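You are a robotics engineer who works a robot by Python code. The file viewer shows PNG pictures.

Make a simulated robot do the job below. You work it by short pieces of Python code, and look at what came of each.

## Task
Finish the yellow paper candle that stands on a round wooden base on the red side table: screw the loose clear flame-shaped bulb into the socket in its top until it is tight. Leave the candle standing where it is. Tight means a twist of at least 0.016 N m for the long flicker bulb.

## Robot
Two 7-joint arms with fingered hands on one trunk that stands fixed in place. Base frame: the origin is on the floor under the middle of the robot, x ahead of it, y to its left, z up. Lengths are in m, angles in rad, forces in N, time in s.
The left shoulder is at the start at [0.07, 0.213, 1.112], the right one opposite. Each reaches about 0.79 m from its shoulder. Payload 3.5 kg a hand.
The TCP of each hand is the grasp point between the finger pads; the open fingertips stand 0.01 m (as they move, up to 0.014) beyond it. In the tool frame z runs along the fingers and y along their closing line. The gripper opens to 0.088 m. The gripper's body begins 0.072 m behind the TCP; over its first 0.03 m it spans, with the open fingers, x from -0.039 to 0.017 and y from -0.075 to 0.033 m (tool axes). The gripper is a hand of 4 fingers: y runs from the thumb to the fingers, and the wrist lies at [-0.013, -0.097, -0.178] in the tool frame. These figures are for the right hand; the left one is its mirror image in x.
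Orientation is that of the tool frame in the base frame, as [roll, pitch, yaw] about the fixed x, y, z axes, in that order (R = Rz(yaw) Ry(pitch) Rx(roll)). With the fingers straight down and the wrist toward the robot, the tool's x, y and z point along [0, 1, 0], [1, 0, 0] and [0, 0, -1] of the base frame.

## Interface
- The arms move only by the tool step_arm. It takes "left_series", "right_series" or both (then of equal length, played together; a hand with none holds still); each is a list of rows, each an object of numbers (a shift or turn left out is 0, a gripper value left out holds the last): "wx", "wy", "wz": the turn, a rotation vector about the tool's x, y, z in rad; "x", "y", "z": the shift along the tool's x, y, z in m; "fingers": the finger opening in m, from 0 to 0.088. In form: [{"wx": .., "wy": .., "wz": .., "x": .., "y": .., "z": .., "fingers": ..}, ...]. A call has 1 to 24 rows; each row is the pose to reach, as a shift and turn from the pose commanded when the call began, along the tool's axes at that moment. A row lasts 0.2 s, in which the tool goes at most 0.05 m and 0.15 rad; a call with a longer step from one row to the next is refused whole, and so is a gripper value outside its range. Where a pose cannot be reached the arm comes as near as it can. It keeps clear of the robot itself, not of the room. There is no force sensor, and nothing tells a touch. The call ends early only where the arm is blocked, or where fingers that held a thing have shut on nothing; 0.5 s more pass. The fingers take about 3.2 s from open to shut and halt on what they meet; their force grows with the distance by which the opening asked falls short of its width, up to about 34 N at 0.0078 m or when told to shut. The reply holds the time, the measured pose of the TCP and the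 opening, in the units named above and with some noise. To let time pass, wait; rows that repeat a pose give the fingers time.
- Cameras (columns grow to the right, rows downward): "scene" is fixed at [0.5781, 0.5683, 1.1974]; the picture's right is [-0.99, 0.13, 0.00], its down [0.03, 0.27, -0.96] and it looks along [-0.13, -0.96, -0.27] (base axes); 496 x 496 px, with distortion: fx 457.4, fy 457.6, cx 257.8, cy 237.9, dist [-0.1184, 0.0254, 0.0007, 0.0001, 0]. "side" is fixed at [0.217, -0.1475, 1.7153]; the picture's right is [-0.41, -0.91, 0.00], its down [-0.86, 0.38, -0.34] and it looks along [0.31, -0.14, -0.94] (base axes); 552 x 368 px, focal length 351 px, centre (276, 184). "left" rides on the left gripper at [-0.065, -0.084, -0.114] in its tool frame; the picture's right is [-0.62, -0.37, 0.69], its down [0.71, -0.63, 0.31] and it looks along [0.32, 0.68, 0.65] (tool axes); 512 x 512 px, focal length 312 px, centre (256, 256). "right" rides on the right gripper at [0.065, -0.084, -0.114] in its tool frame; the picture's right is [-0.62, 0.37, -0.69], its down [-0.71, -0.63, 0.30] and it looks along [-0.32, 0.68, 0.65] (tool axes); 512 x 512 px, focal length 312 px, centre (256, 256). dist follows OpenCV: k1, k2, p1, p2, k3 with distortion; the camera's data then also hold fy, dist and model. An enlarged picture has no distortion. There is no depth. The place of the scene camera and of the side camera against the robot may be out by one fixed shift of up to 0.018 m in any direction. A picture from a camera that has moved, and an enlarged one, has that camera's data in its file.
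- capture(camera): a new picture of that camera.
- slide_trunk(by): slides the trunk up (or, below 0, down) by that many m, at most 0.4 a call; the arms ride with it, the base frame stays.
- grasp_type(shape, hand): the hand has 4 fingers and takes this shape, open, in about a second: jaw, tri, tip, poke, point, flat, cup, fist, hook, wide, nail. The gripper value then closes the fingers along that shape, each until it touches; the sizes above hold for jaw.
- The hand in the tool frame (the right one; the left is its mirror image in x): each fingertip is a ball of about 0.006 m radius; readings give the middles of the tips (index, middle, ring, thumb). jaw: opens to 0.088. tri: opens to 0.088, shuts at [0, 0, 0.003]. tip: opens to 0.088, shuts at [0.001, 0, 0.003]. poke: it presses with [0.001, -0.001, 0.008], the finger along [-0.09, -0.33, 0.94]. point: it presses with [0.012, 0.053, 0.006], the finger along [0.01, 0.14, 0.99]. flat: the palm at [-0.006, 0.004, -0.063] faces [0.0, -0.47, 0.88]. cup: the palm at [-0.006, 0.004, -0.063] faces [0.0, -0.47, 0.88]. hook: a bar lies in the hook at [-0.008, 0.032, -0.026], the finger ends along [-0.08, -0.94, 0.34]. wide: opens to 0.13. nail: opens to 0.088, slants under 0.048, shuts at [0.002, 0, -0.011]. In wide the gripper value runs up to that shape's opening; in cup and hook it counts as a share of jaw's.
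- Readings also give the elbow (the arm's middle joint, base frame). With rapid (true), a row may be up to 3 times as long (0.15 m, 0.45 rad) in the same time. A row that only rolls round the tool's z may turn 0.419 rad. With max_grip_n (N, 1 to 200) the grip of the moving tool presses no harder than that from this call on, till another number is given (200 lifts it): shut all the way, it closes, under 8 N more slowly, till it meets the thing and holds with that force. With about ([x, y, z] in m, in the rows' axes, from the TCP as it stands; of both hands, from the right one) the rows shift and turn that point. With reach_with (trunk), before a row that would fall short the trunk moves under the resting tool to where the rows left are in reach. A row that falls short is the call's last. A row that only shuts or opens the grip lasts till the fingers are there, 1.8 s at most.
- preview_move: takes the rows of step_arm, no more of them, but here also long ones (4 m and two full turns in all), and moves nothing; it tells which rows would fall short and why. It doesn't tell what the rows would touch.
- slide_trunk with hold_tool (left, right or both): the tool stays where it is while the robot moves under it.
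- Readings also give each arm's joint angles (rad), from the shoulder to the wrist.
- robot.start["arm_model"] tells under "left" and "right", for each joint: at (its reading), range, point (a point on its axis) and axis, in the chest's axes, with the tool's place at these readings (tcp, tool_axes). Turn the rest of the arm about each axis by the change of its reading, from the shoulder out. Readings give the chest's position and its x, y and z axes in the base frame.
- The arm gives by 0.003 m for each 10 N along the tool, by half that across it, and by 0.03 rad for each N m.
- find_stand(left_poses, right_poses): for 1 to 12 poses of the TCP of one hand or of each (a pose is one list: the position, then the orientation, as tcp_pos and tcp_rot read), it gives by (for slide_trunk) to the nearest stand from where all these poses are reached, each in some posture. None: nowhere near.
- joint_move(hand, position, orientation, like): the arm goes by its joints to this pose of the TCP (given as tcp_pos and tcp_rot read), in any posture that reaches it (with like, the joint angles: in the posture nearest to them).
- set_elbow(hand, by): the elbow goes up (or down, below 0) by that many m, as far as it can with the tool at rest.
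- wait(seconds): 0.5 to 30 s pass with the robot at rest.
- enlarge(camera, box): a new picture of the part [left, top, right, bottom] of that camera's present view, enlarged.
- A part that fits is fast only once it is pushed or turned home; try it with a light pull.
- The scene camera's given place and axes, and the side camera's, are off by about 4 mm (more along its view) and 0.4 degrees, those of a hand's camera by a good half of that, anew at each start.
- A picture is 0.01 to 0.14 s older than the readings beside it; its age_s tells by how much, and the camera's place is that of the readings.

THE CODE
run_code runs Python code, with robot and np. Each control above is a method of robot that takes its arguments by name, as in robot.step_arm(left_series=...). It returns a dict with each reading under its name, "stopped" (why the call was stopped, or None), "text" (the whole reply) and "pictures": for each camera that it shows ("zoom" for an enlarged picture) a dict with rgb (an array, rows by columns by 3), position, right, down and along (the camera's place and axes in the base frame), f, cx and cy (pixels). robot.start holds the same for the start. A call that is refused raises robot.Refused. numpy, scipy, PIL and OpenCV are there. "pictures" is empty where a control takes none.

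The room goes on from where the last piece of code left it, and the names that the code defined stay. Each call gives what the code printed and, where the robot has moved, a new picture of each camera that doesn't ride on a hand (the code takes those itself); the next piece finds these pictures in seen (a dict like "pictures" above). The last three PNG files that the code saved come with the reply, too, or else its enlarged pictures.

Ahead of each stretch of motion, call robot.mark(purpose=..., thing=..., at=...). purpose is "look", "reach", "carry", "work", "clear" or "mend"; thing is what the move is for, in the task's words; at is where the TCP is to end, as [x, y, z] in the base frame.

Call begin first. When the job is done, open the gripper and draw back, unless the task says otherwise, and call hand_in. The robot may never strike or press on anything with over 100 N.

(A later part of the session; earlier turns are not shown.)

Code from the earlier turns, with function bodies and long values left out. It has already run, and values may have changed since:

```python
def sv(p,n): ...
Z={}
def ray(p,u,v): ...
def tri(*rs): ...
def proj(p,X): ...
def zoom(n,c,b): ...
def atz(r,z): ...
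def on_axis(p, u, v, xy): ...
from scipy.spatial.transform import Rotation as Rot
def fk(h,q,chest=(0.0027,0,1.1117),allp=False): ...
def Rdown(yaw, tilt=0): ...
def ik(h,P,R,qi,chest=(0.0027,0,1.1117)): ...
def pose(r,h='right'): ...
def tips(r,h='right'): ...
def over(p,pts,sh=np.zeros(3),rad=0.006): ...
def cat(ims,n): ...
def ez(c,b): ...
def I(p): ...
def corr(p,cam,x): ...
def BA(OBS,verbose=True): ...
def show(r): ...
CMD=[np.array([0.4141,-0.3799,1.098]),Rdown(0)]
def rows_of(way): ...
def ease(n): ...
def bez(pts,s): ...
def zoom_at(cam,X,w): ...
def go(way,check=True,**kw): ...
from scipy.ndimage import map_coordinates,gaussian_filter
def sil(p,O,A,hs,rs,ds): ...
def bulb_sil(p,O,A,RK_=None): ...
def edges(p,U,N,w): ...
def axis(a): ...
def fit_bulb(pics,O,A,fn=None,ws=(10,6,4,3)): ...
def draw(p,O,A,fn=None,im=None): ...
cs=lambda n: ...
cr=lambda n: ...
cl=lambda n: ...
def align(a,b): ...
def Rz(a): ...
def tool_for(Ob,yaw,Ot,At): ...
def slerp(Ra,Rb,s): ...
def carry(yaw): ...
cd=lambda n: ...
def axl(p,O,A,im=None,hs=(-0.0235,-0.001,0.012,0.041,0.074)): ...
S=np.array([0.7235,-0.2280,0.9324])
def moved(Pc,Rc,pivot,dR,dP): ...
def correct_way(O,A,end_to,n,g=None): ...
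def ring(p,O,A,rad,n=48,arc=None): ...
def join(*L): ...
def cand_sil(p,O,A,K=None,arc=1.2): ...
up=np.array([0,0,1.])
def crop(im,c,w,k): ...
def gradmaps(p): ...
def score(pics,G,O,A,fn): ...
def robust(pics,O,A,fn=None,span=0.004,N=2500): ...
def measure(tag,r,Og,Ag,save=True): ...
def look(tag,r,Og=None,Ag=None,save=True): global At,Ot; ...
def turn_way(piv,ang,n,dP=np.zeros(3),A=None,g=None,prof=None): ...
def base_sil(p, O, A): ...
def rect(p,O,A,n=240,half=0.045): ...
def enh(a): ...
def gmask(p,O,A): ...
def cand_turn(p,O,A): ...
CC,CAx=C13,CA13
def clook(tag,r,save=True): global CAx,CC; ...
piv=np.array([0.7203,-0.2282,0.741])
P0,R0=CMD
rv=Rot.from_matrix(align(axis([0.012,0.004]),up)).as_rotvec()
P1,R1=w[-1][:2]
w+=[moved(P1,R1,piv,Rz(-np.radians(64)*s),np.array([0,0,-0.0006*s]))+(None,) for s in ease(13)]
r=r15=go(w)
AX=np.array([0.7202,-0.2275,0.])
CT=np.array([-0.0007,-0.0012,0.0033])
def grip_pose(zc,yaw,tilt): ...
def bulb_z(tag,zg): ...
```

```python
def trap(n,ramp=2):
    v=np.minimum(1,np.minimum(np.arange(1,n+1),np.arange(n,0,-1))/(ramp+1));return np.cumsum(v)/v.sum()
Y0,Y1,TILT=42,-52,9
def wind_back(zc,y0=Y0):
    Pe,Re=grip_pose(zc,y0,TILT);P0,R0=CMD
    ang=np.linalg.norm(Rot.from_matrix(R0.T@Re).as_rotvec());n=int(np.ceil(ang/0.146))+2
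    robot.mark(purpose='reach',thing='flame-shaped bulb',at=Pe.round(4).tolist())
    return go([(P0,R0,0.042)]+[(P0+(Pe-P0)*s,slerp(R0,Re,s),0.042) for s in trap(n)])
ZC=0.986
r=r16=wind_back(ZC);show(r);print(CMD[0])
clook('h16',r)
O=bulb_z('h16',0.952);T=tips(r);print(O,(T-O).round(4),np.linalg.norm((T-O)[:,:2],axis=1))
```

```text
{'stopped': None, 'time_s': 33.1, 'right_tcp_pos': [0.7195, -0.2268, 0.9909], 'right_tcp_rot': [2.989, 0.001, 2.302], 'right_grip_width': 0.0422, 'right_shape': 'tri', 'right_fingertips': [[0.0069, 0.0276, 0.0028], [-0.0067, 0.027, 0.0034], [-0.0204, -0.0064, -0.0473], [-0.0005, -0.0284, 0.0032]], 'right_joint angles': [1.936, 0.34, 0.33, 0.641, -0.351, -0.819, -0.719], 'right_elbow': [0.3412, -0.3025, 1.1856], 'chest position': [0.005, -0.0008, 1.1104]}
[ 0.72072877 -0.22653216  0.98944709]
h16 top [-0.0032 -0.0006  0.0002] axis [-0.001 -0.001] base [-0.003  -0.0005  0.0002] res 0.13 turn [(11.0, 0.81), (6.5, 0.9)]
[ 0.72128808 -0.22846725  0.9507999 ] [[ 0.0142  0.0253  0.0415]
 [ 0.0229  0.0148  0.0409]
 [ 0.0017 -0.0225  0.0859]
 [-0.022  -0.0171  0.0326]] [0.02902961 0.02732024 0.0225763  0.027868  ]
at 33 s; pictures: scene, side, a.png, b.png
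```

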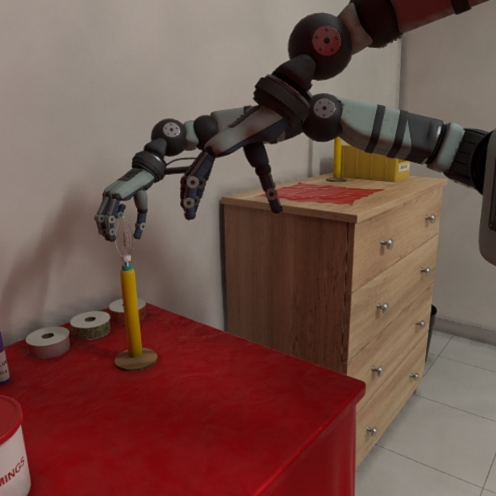

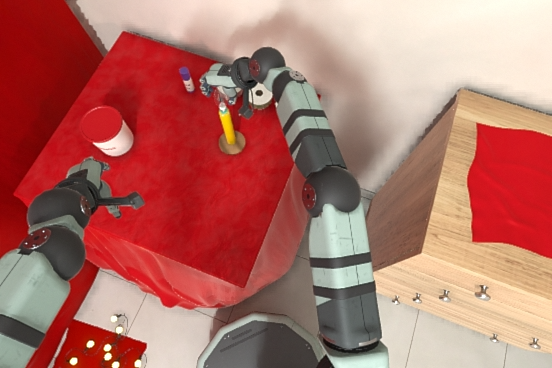

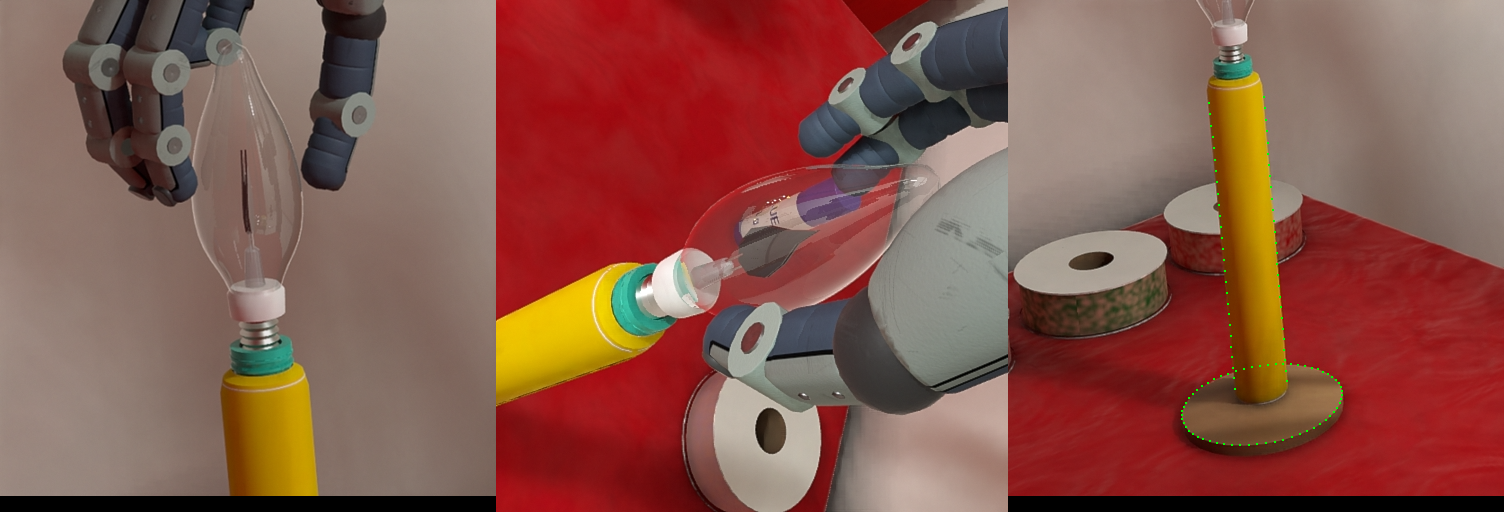

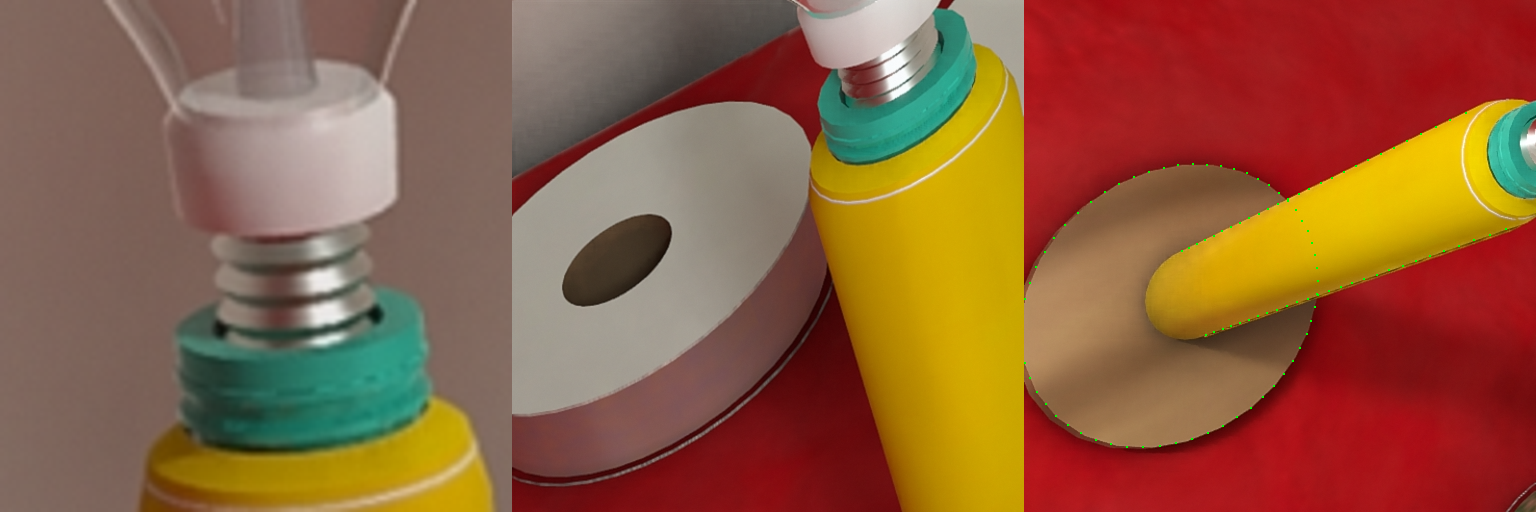

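```python
AX=np.array([0.7204,-0.2281,0.]);ZC=0.983
P,R=grip_pose(ZC,Y0,TILT)
robot.mark(purpose='reach',thing='flame-shaped bulb',at=P.round(4).tolist())
r=r17=go([(P,R,0.038),(P,R,0.0)]);show(r);print(CMD[0])
clook('h17',r)
```

```text
{'stopped': None, 'time_s': 35.0, 'right_tcp_pos': [0.7196, -0.2269, 0.9878], 'right_tcp_rot': [2.989, 0.0, 2.302], 'right_grip_width': 0.0251, 'right_shape': 'tri', 'right_fingertips': [[0.007, 0.0181, 0.0036], [-0.0068, 0.0182, 0.0035], [-0.0214, -0.0067, -0.0509], [0.0001, -0.0189, 0.0029]], 'right_joint angles': [1.93, 0.34, 0.33, 0.641, -0.351, -0.813, -0.721], 'right_elbow': [0.3413, -0.303, 1.1841], 'chest position': [0.0048, -0.0008, 1.1104]}
[ 0.72092877 -0.22713216  0.98644709]
h17 top [-0.0027 -0.0016 -0.0006] axis [-0.     0.002] base [-0.0026 -0.002  -0.0006] res 0.17 turn [(11.0, 0.81), (6.5, 0.89)]
at 35 s; pictures: scene, side, a.png, b.png
```

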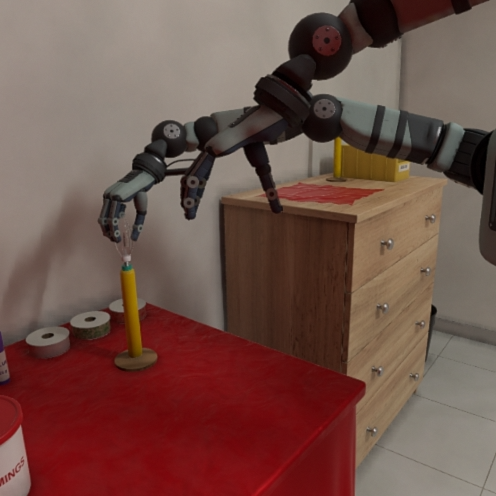

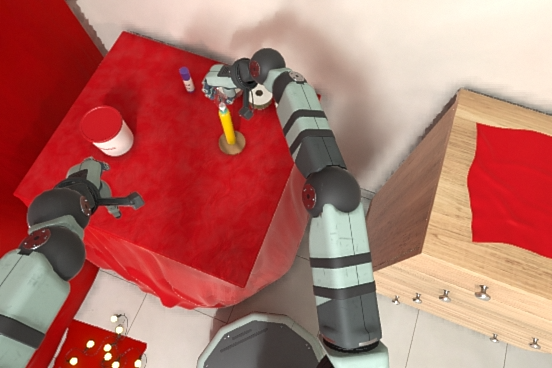

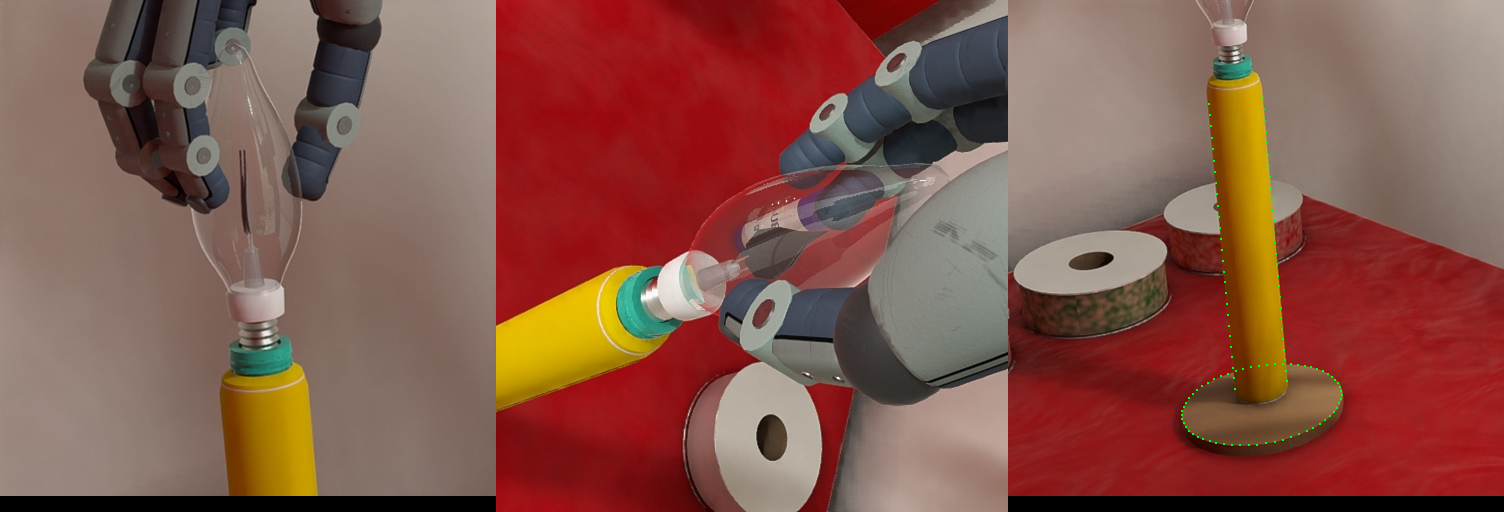

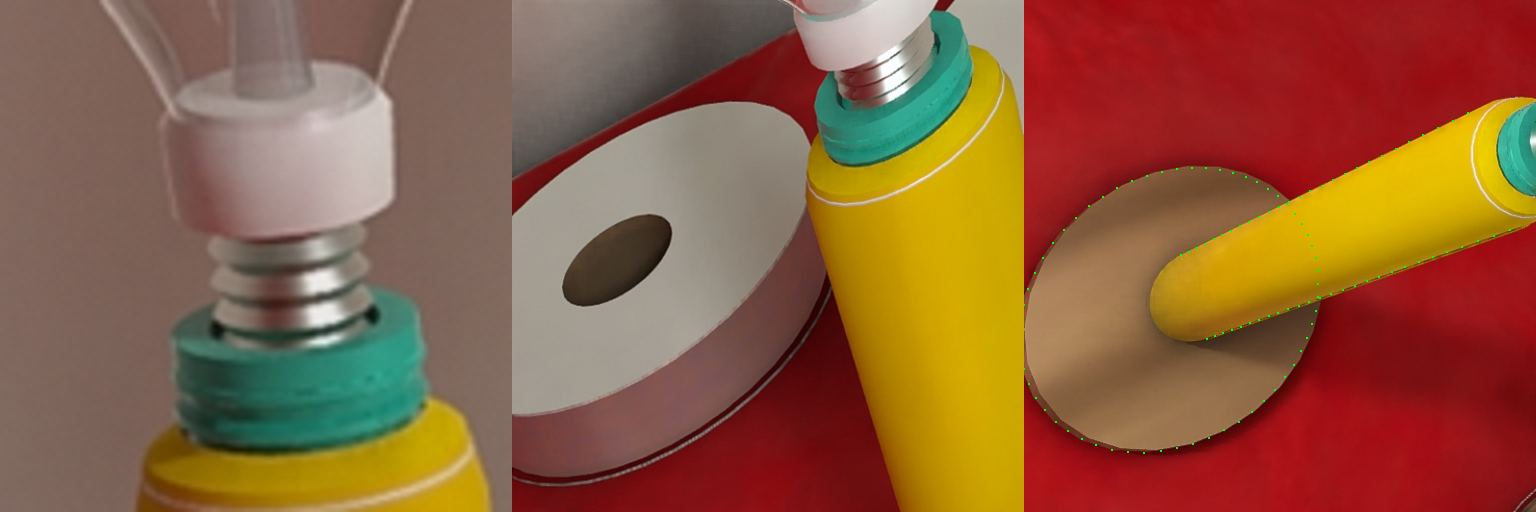

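```python
PITCH=0.00254
def stroke_rows(zc,ya,yb,press=0.0018,first=True):
    n=int(np.ceil(np.radians(ya-yb)/0.146))+2;w=[]
    if first: w.append(grip_pose(zc-press*0.8,ya,TILT)+(None,))
    for s in trap(n):
        y=ya+(yb-ya)*s;w.append(grip_pose(zc-press-PITCH*(Y0-y)/360,y,TILT)+(None,))
    return w
w=stroke_rows(ZC,Y0,Y1)
robot.mark(purpose='work',thing='flame-shaped bulb',at=w[-1][0].round(4).tolist())
r=r18=go(w);show(r);print(CMD[0])
clook('h18',r)
```

```text
{'stopped': None, 'time_s': 38.5, 'right_tcp_pos': [0.7206, -0.2267, 0.9872], 'right_tcp_rot': [2.983, 0.001, 0.664], 'right_grip_width': 0.0252, 'right_shape': 'tri', 'right_fingertips': [[0.0071, 0.0168, 0.0028], [-0.0064, 0.0179, 0.0042], [-0.0222, -0.0039, -0.0547], [0.0, -0.0187, 0.0016]], 'right_joint angles': [1.801, -0.26, -0.152, 0.382, 0.852, -0.853, 0.356], 'right_elbow': [0.3544, -0.1372, 1.1513], 'chest position': [0.0035, 0.0006, 1.1128]}
[ 0.72186348 -0.22819621  0.98398387]
h18 top [-0.0026 -0.0004  0.0006] axis [ 0.006 -0.004] base [-0.0036  0.0003  0.0006] res 0.16 turn [(10.5, 0.79), (6.0, 0.91)]
at 38 s; pictures: scene, side, a.png, b.png
```

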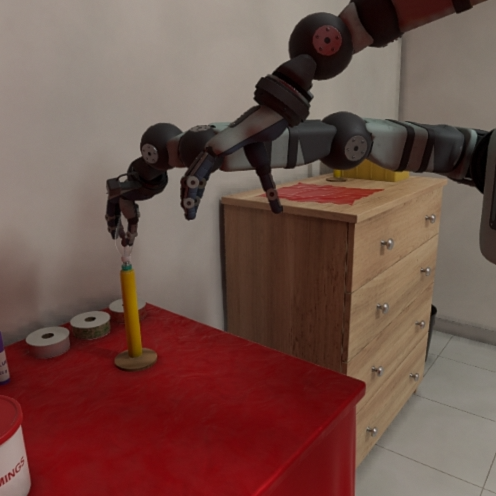

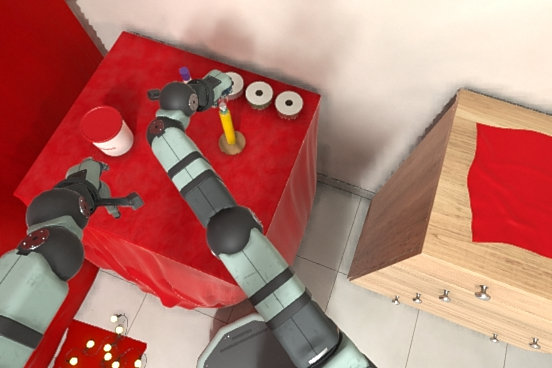

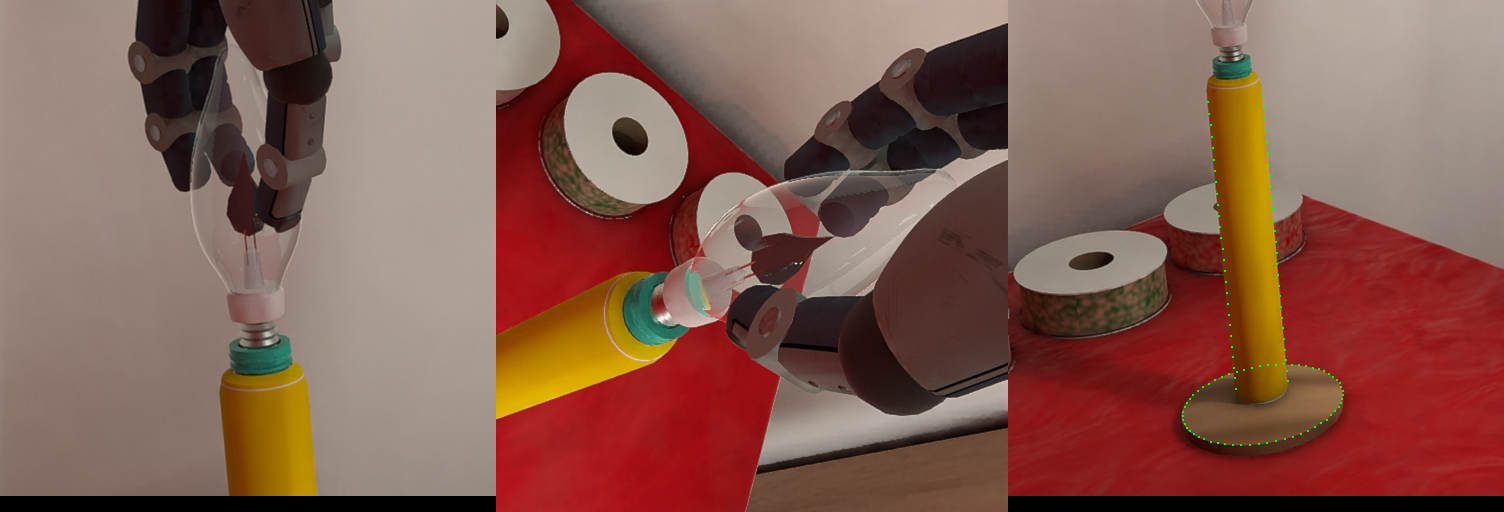

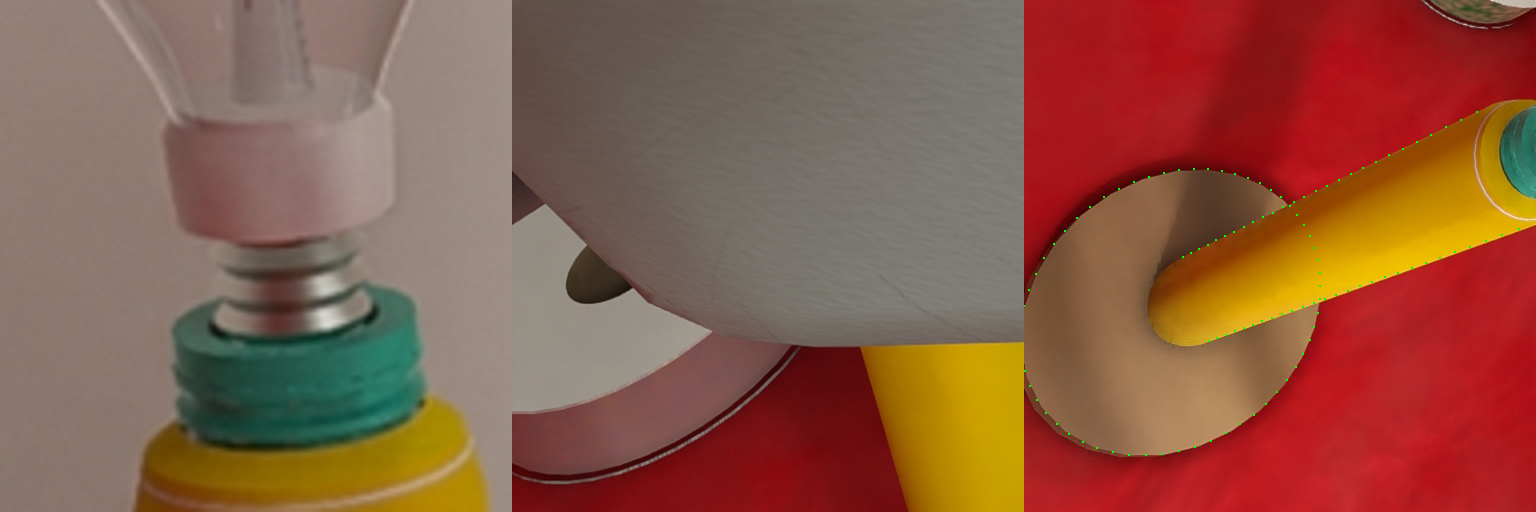

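```python
def regrip(zc,y0=Y0,**kw):
    Pe,Re=grip_pose(zc,y0,TILT);P0,R0=CMD
    ang=np.linalg.norm(Rot.from_matrix(R0.T@Re).as_rotvec());n=int(np.ceil(ang/0.146))+2
    robot.mark(purpose='reach',thing='flame-shaped bulb',at=Pe.round(4).tolist())
    return go([(P0,R0,0.040)]+[(P0+(Pe-P0)*s,slerp(R0,Re,s),0.040) for s in trap(n)]+[(Pe,Re,0.0)],**kw)
K=2
def inhand(): return ez('right',[160,240,320,400])
def gap_px(p):
    # rows of the collar's lower edge and of the socket's foot along the candle's front
    a=np.asarray(p['rgb']).astype(float);green=(a[...,1]>a[...,0]+25);green[:300]=False;green[420:]=False
    c=int(round(np.nonzero(green)[1].mean()));col=gaussian_filter(a[:,c-4:c+5].mean(1),(0.7,0))
    g=col[:,1]-col[:,0];i=365+np.argmin(np.gradient(g)[365:390]);return c,i
def cycle():
    global ZC,K,r
    K+=1;ZC-=PITCH*(Y0-Y1)/360;t='k%d'%K
    ra=regrip(ZC);Z[t+'i0']=inhand();Z[t+'s0']=ez('scene',[84,208,166,290])
    w=stroke_rows(ZC,Y0,Y1)
    robot.mark(purpose='work',thing='flame-shaped bulb',at=w[-1][0].round(4).tolist())
    r=go(w);Z[t+'i1']=inhand()
    print(t,r['time_s'],ra['right_grip_width'],r['right_grip_width'],ra['right_tcp_pos'],r['right_tcp_pos'],CMD[0].round(4))
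    clook(t,r,False)
    cat([I(Z[t+'i0']),I(Z[t+'i1']),I(Z[t+'R'])],'a.png')
    c=proj(cs(t+'s'),S+[0,0,0.006]);cat([crop(I(Z[t+'s0']),c,64,4),crop(I(Z[t+'s']),c,64,4),I(Z[t+'s'])],'b.png')
cycle()
```

```text
k3 47.9 0.0252 0.0242 [0.7188, -0.2276, 0.9865] [0.7224, -0.2267, 0.9848] [ 0.7219 -0.2282  0.9833]
k3 top [-0.0031  0.0004  0.0006] axis [0.002 0.001] base [-0.0035  0.0002  0.0006] res 0.12 turn [(10.5, 0.8), (6.0, 0.91)]
at 48 s; pictures: scene, side, a.png, b.png
```

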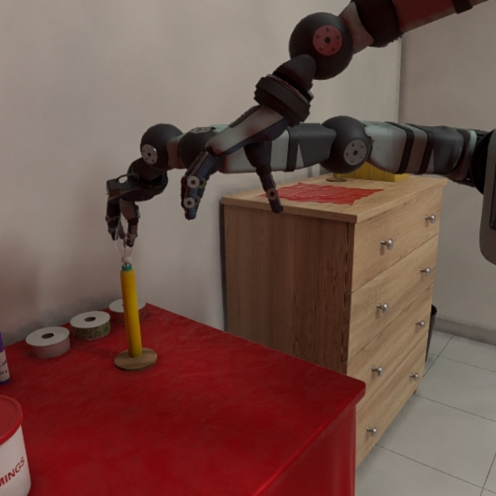

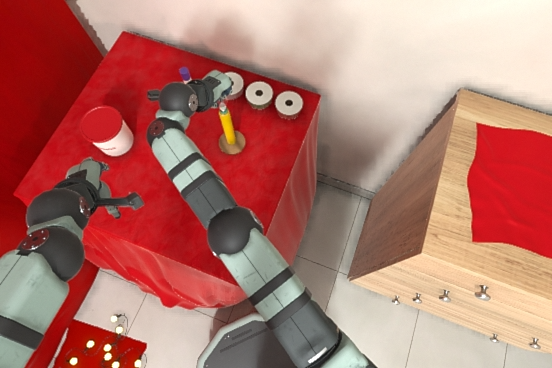

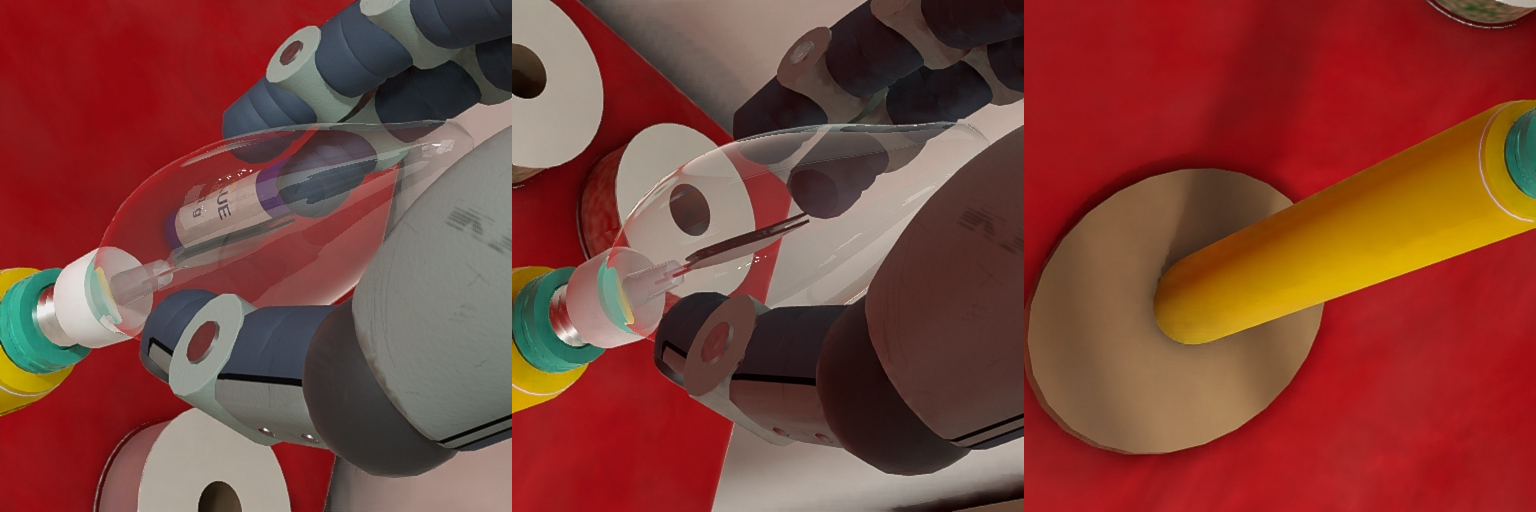

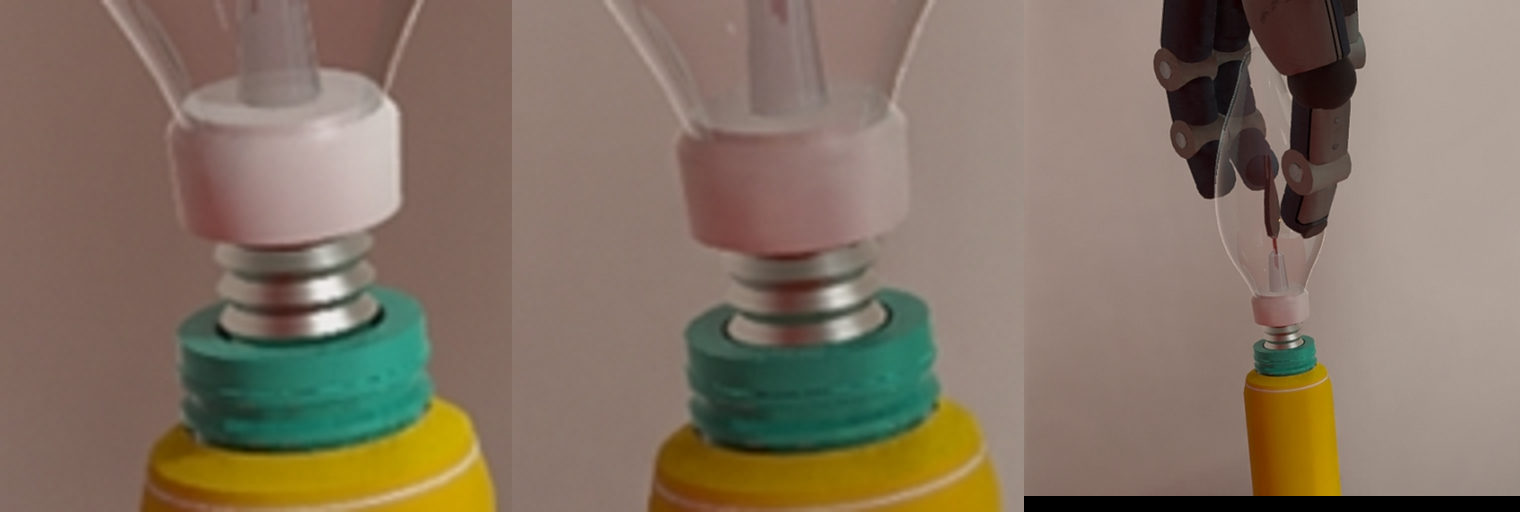

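```python
cycle()
```

```text
k4 57.3 0.022 0.0197 [0.7191, -0.2271, 0.9851] [0.7209, -0.226, 0.9845] [ 0.7219 -0.2282  0.9827]
k4 top [-0.0021  0.0003  0.0001] axis [0.001 0.005] base [-0.0023 -0.0007  0.0001] res 0.29 turn [(10.5, 0.78), (5.5, 0.91)]
at 57 s; pictures: scene, side, a.png, b.png
```

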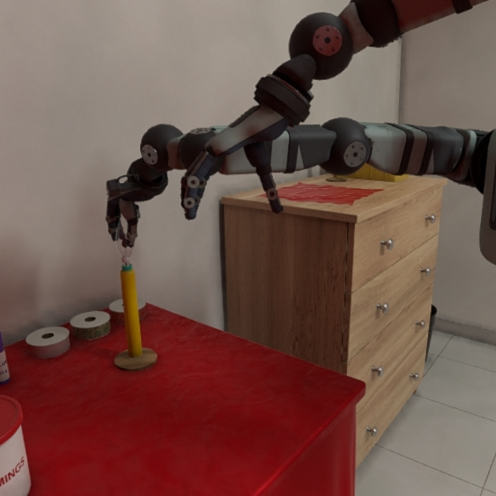

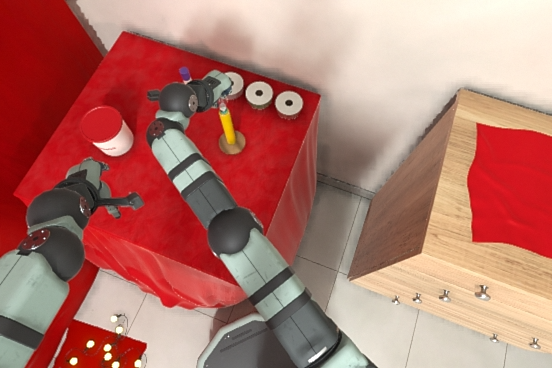

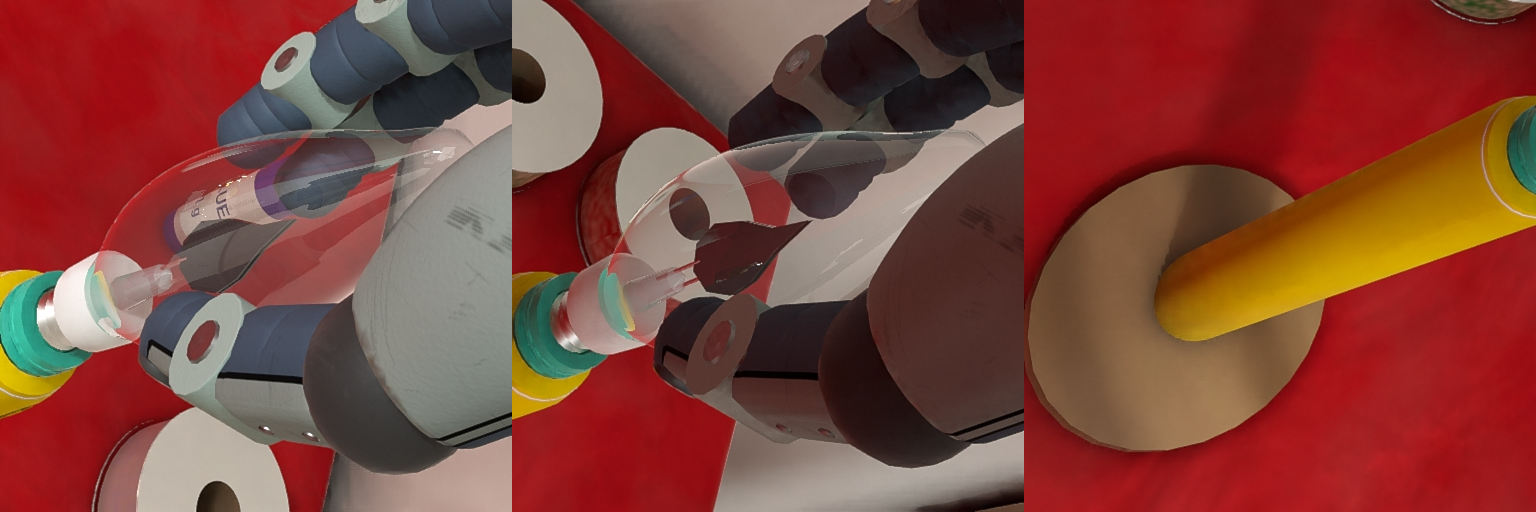

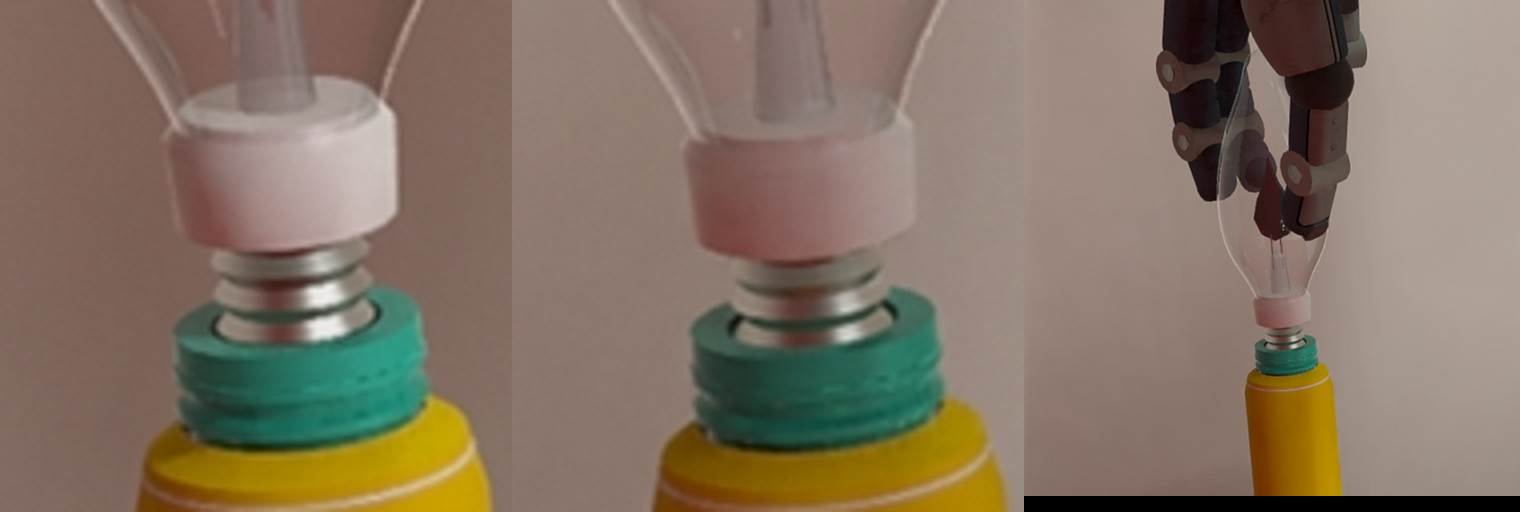

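```python
cycle()
```

```text
k5 66.9 0.0231 0.0244 [0.7195, -0.2259, 0.9859] [0.7225, -0.2271, 0.9849] [ 0.7219 -0.2282  0.982 ]
k5 top [-0.0039  0.0004  0.0013] axis [-0.003 -0.001] base [-0.0034  0.0006  0.0013] res 0.08 turn [(9.5, 0.8), (5.0, 0.91)]
at 67 s; pictures: scene, side, a.png, b.png
```

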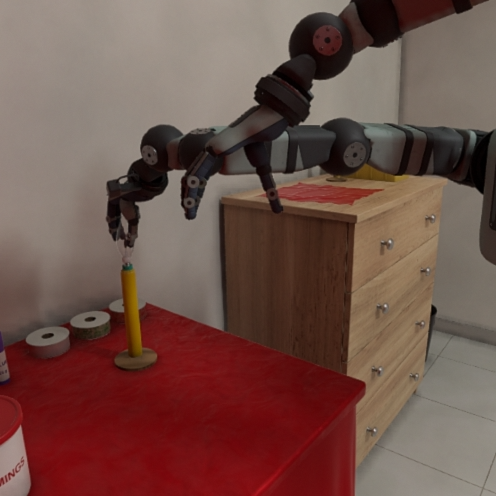

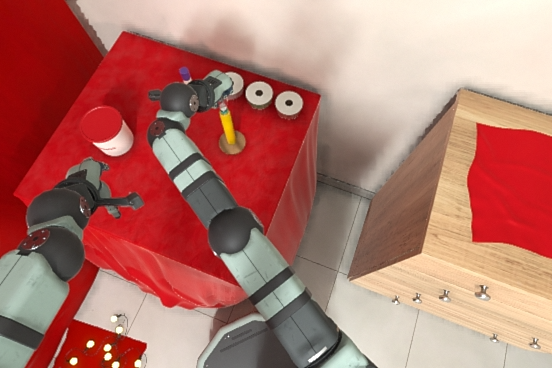

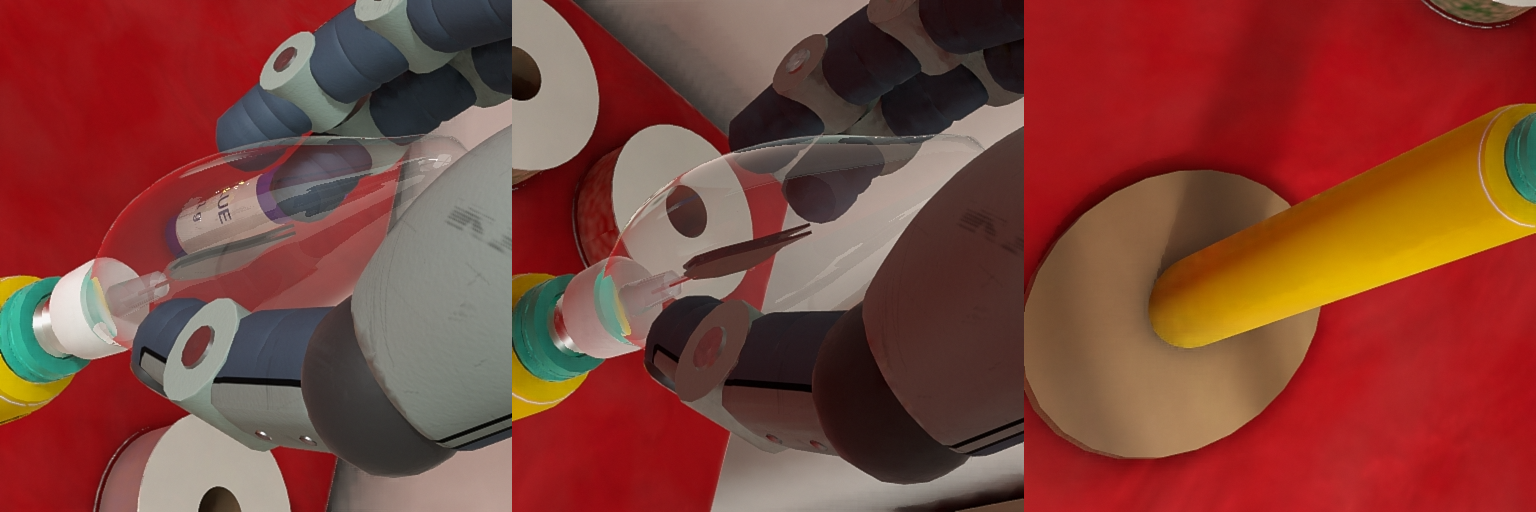

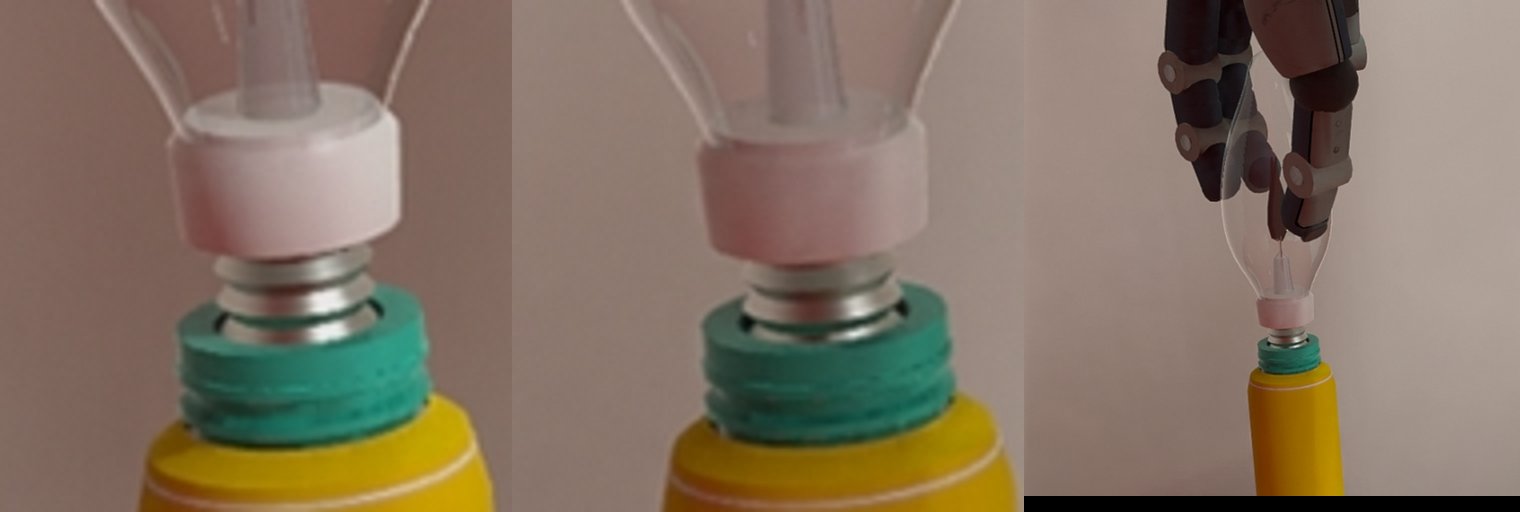

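```python
cycle()
```

```text
k6 76.5 0.0218 0.024 [0.7199, -0.2276, 0.9833] [0.7233, -0.2269, 0.9831] [ 0.7219 -0.2282  0.9813]
k6 top [-0.0038  0.0006  0.0003] axis [0.    0.011] base [-0.0038 -0.0015  0.0003] res 0.48 turn [(8.5, 0.8), (4.0, 0.91)]
at 77 s; pictures: scene, side, a.png, b.png
```

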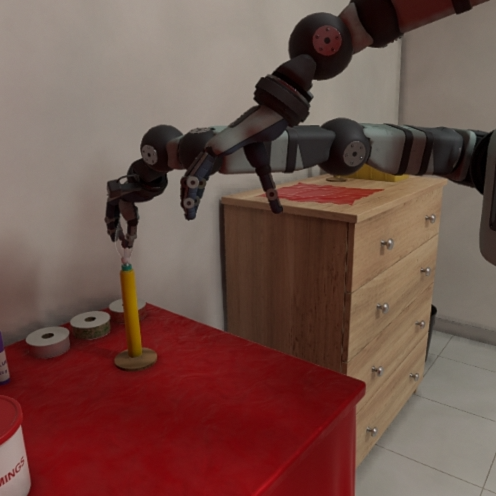

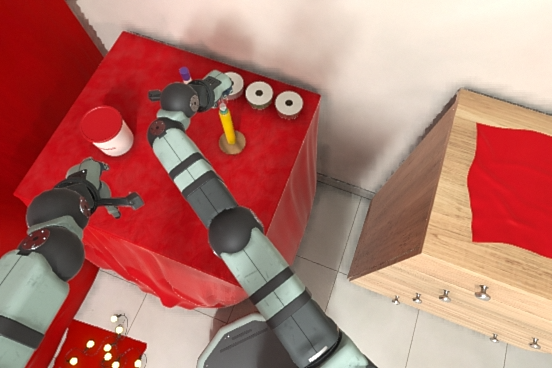

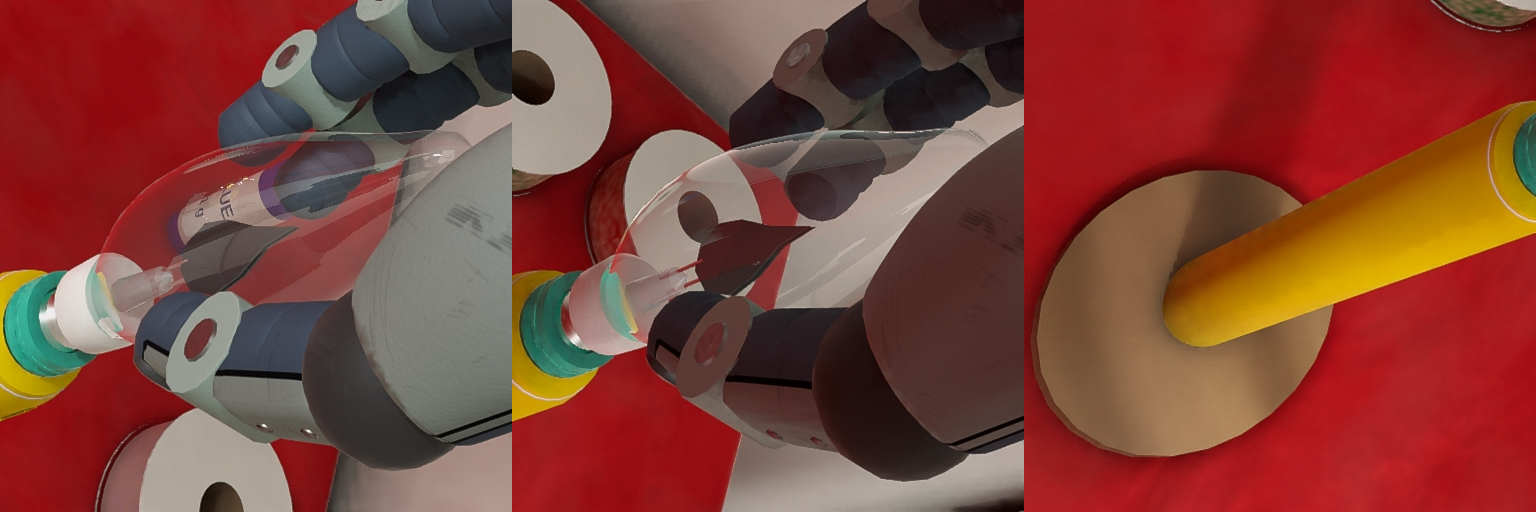

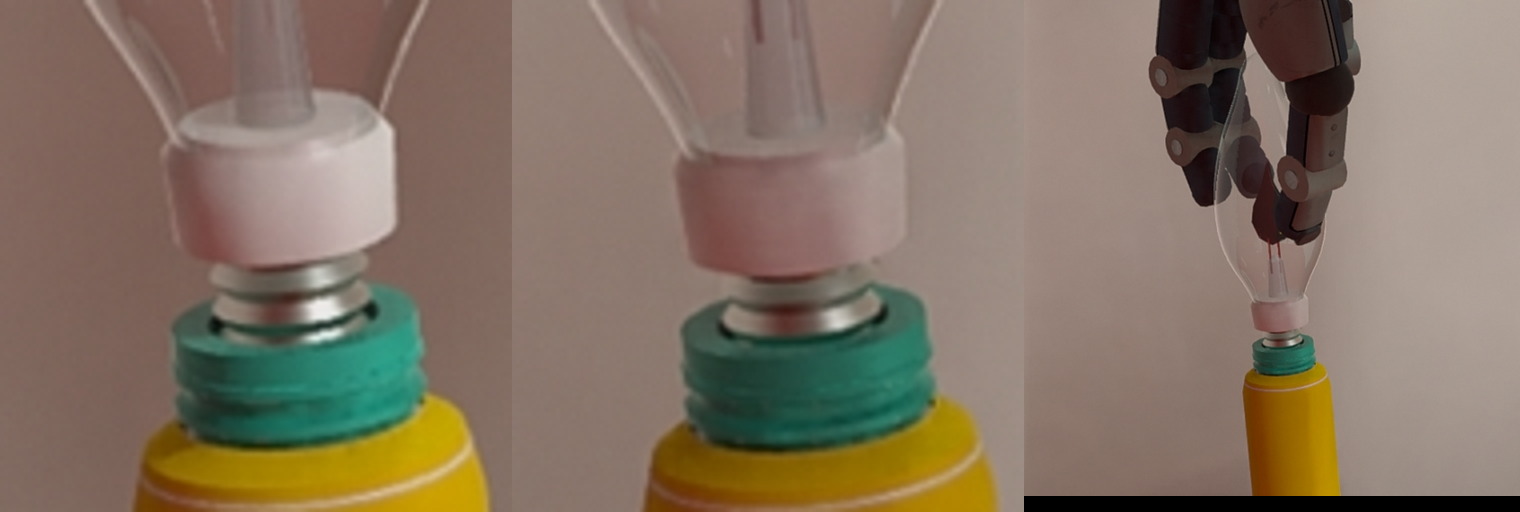

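```python
cycle()
```

```text
k7 85.8 0.024 0.0236 [0.7194, -0.227, 0.9826] [0.7215, -0.2266, 0.982] [ 0.7219 -0.2282  0.9807]
k7 top [-0.0037  0.0004 -0.0001] axis [-0.001  0.017] base [-0.0035 -0.0027 -0.0001] res 0.53 turn [(7.0, 0.81), (4.5, 0.91)]
at 86 s; pictures: scene, side, a.png, b.png
```

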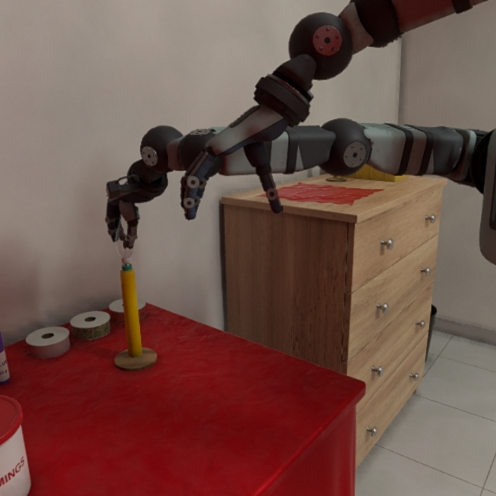

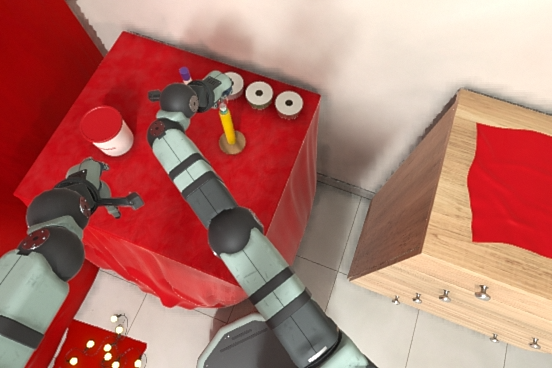

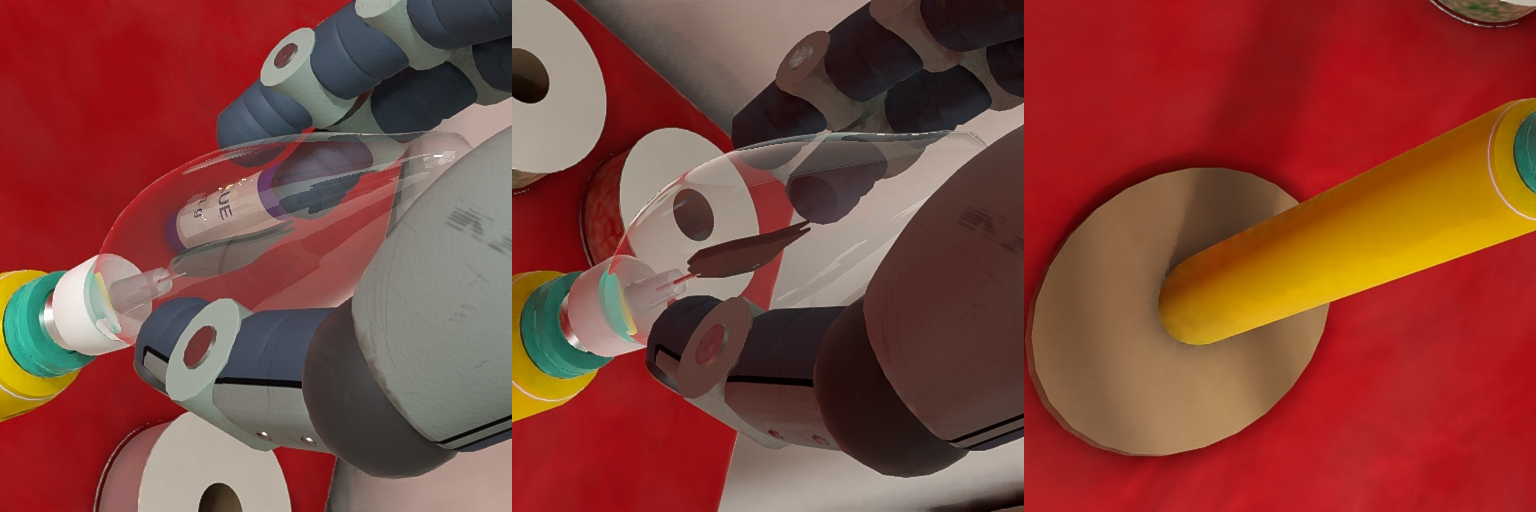

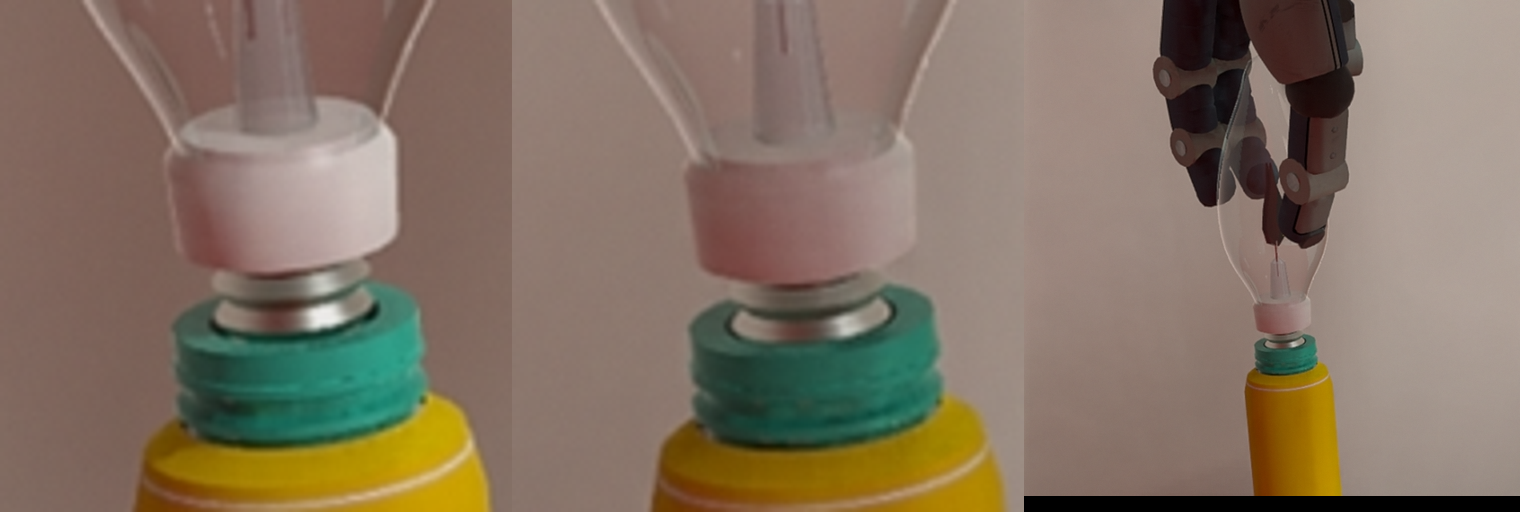

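```python
cycle()
```

```text
k8 95.3 0.0245 0.0218 [0.7218, -0.2273, 0.9824] [0.7226, -0.2282, 0.9813] [ 0.7219 -0.2282  0.98  ]
k8 top [-0.0028  0.0018  0.001 ] axis [-0.     0.008] base [-0.0027  0.0002  0.001 ] res 0.19 turn [(8.5, 0.77), (4.0, 0.92)]
at 95 s; pictures: scene, side, a.png, b.png
```

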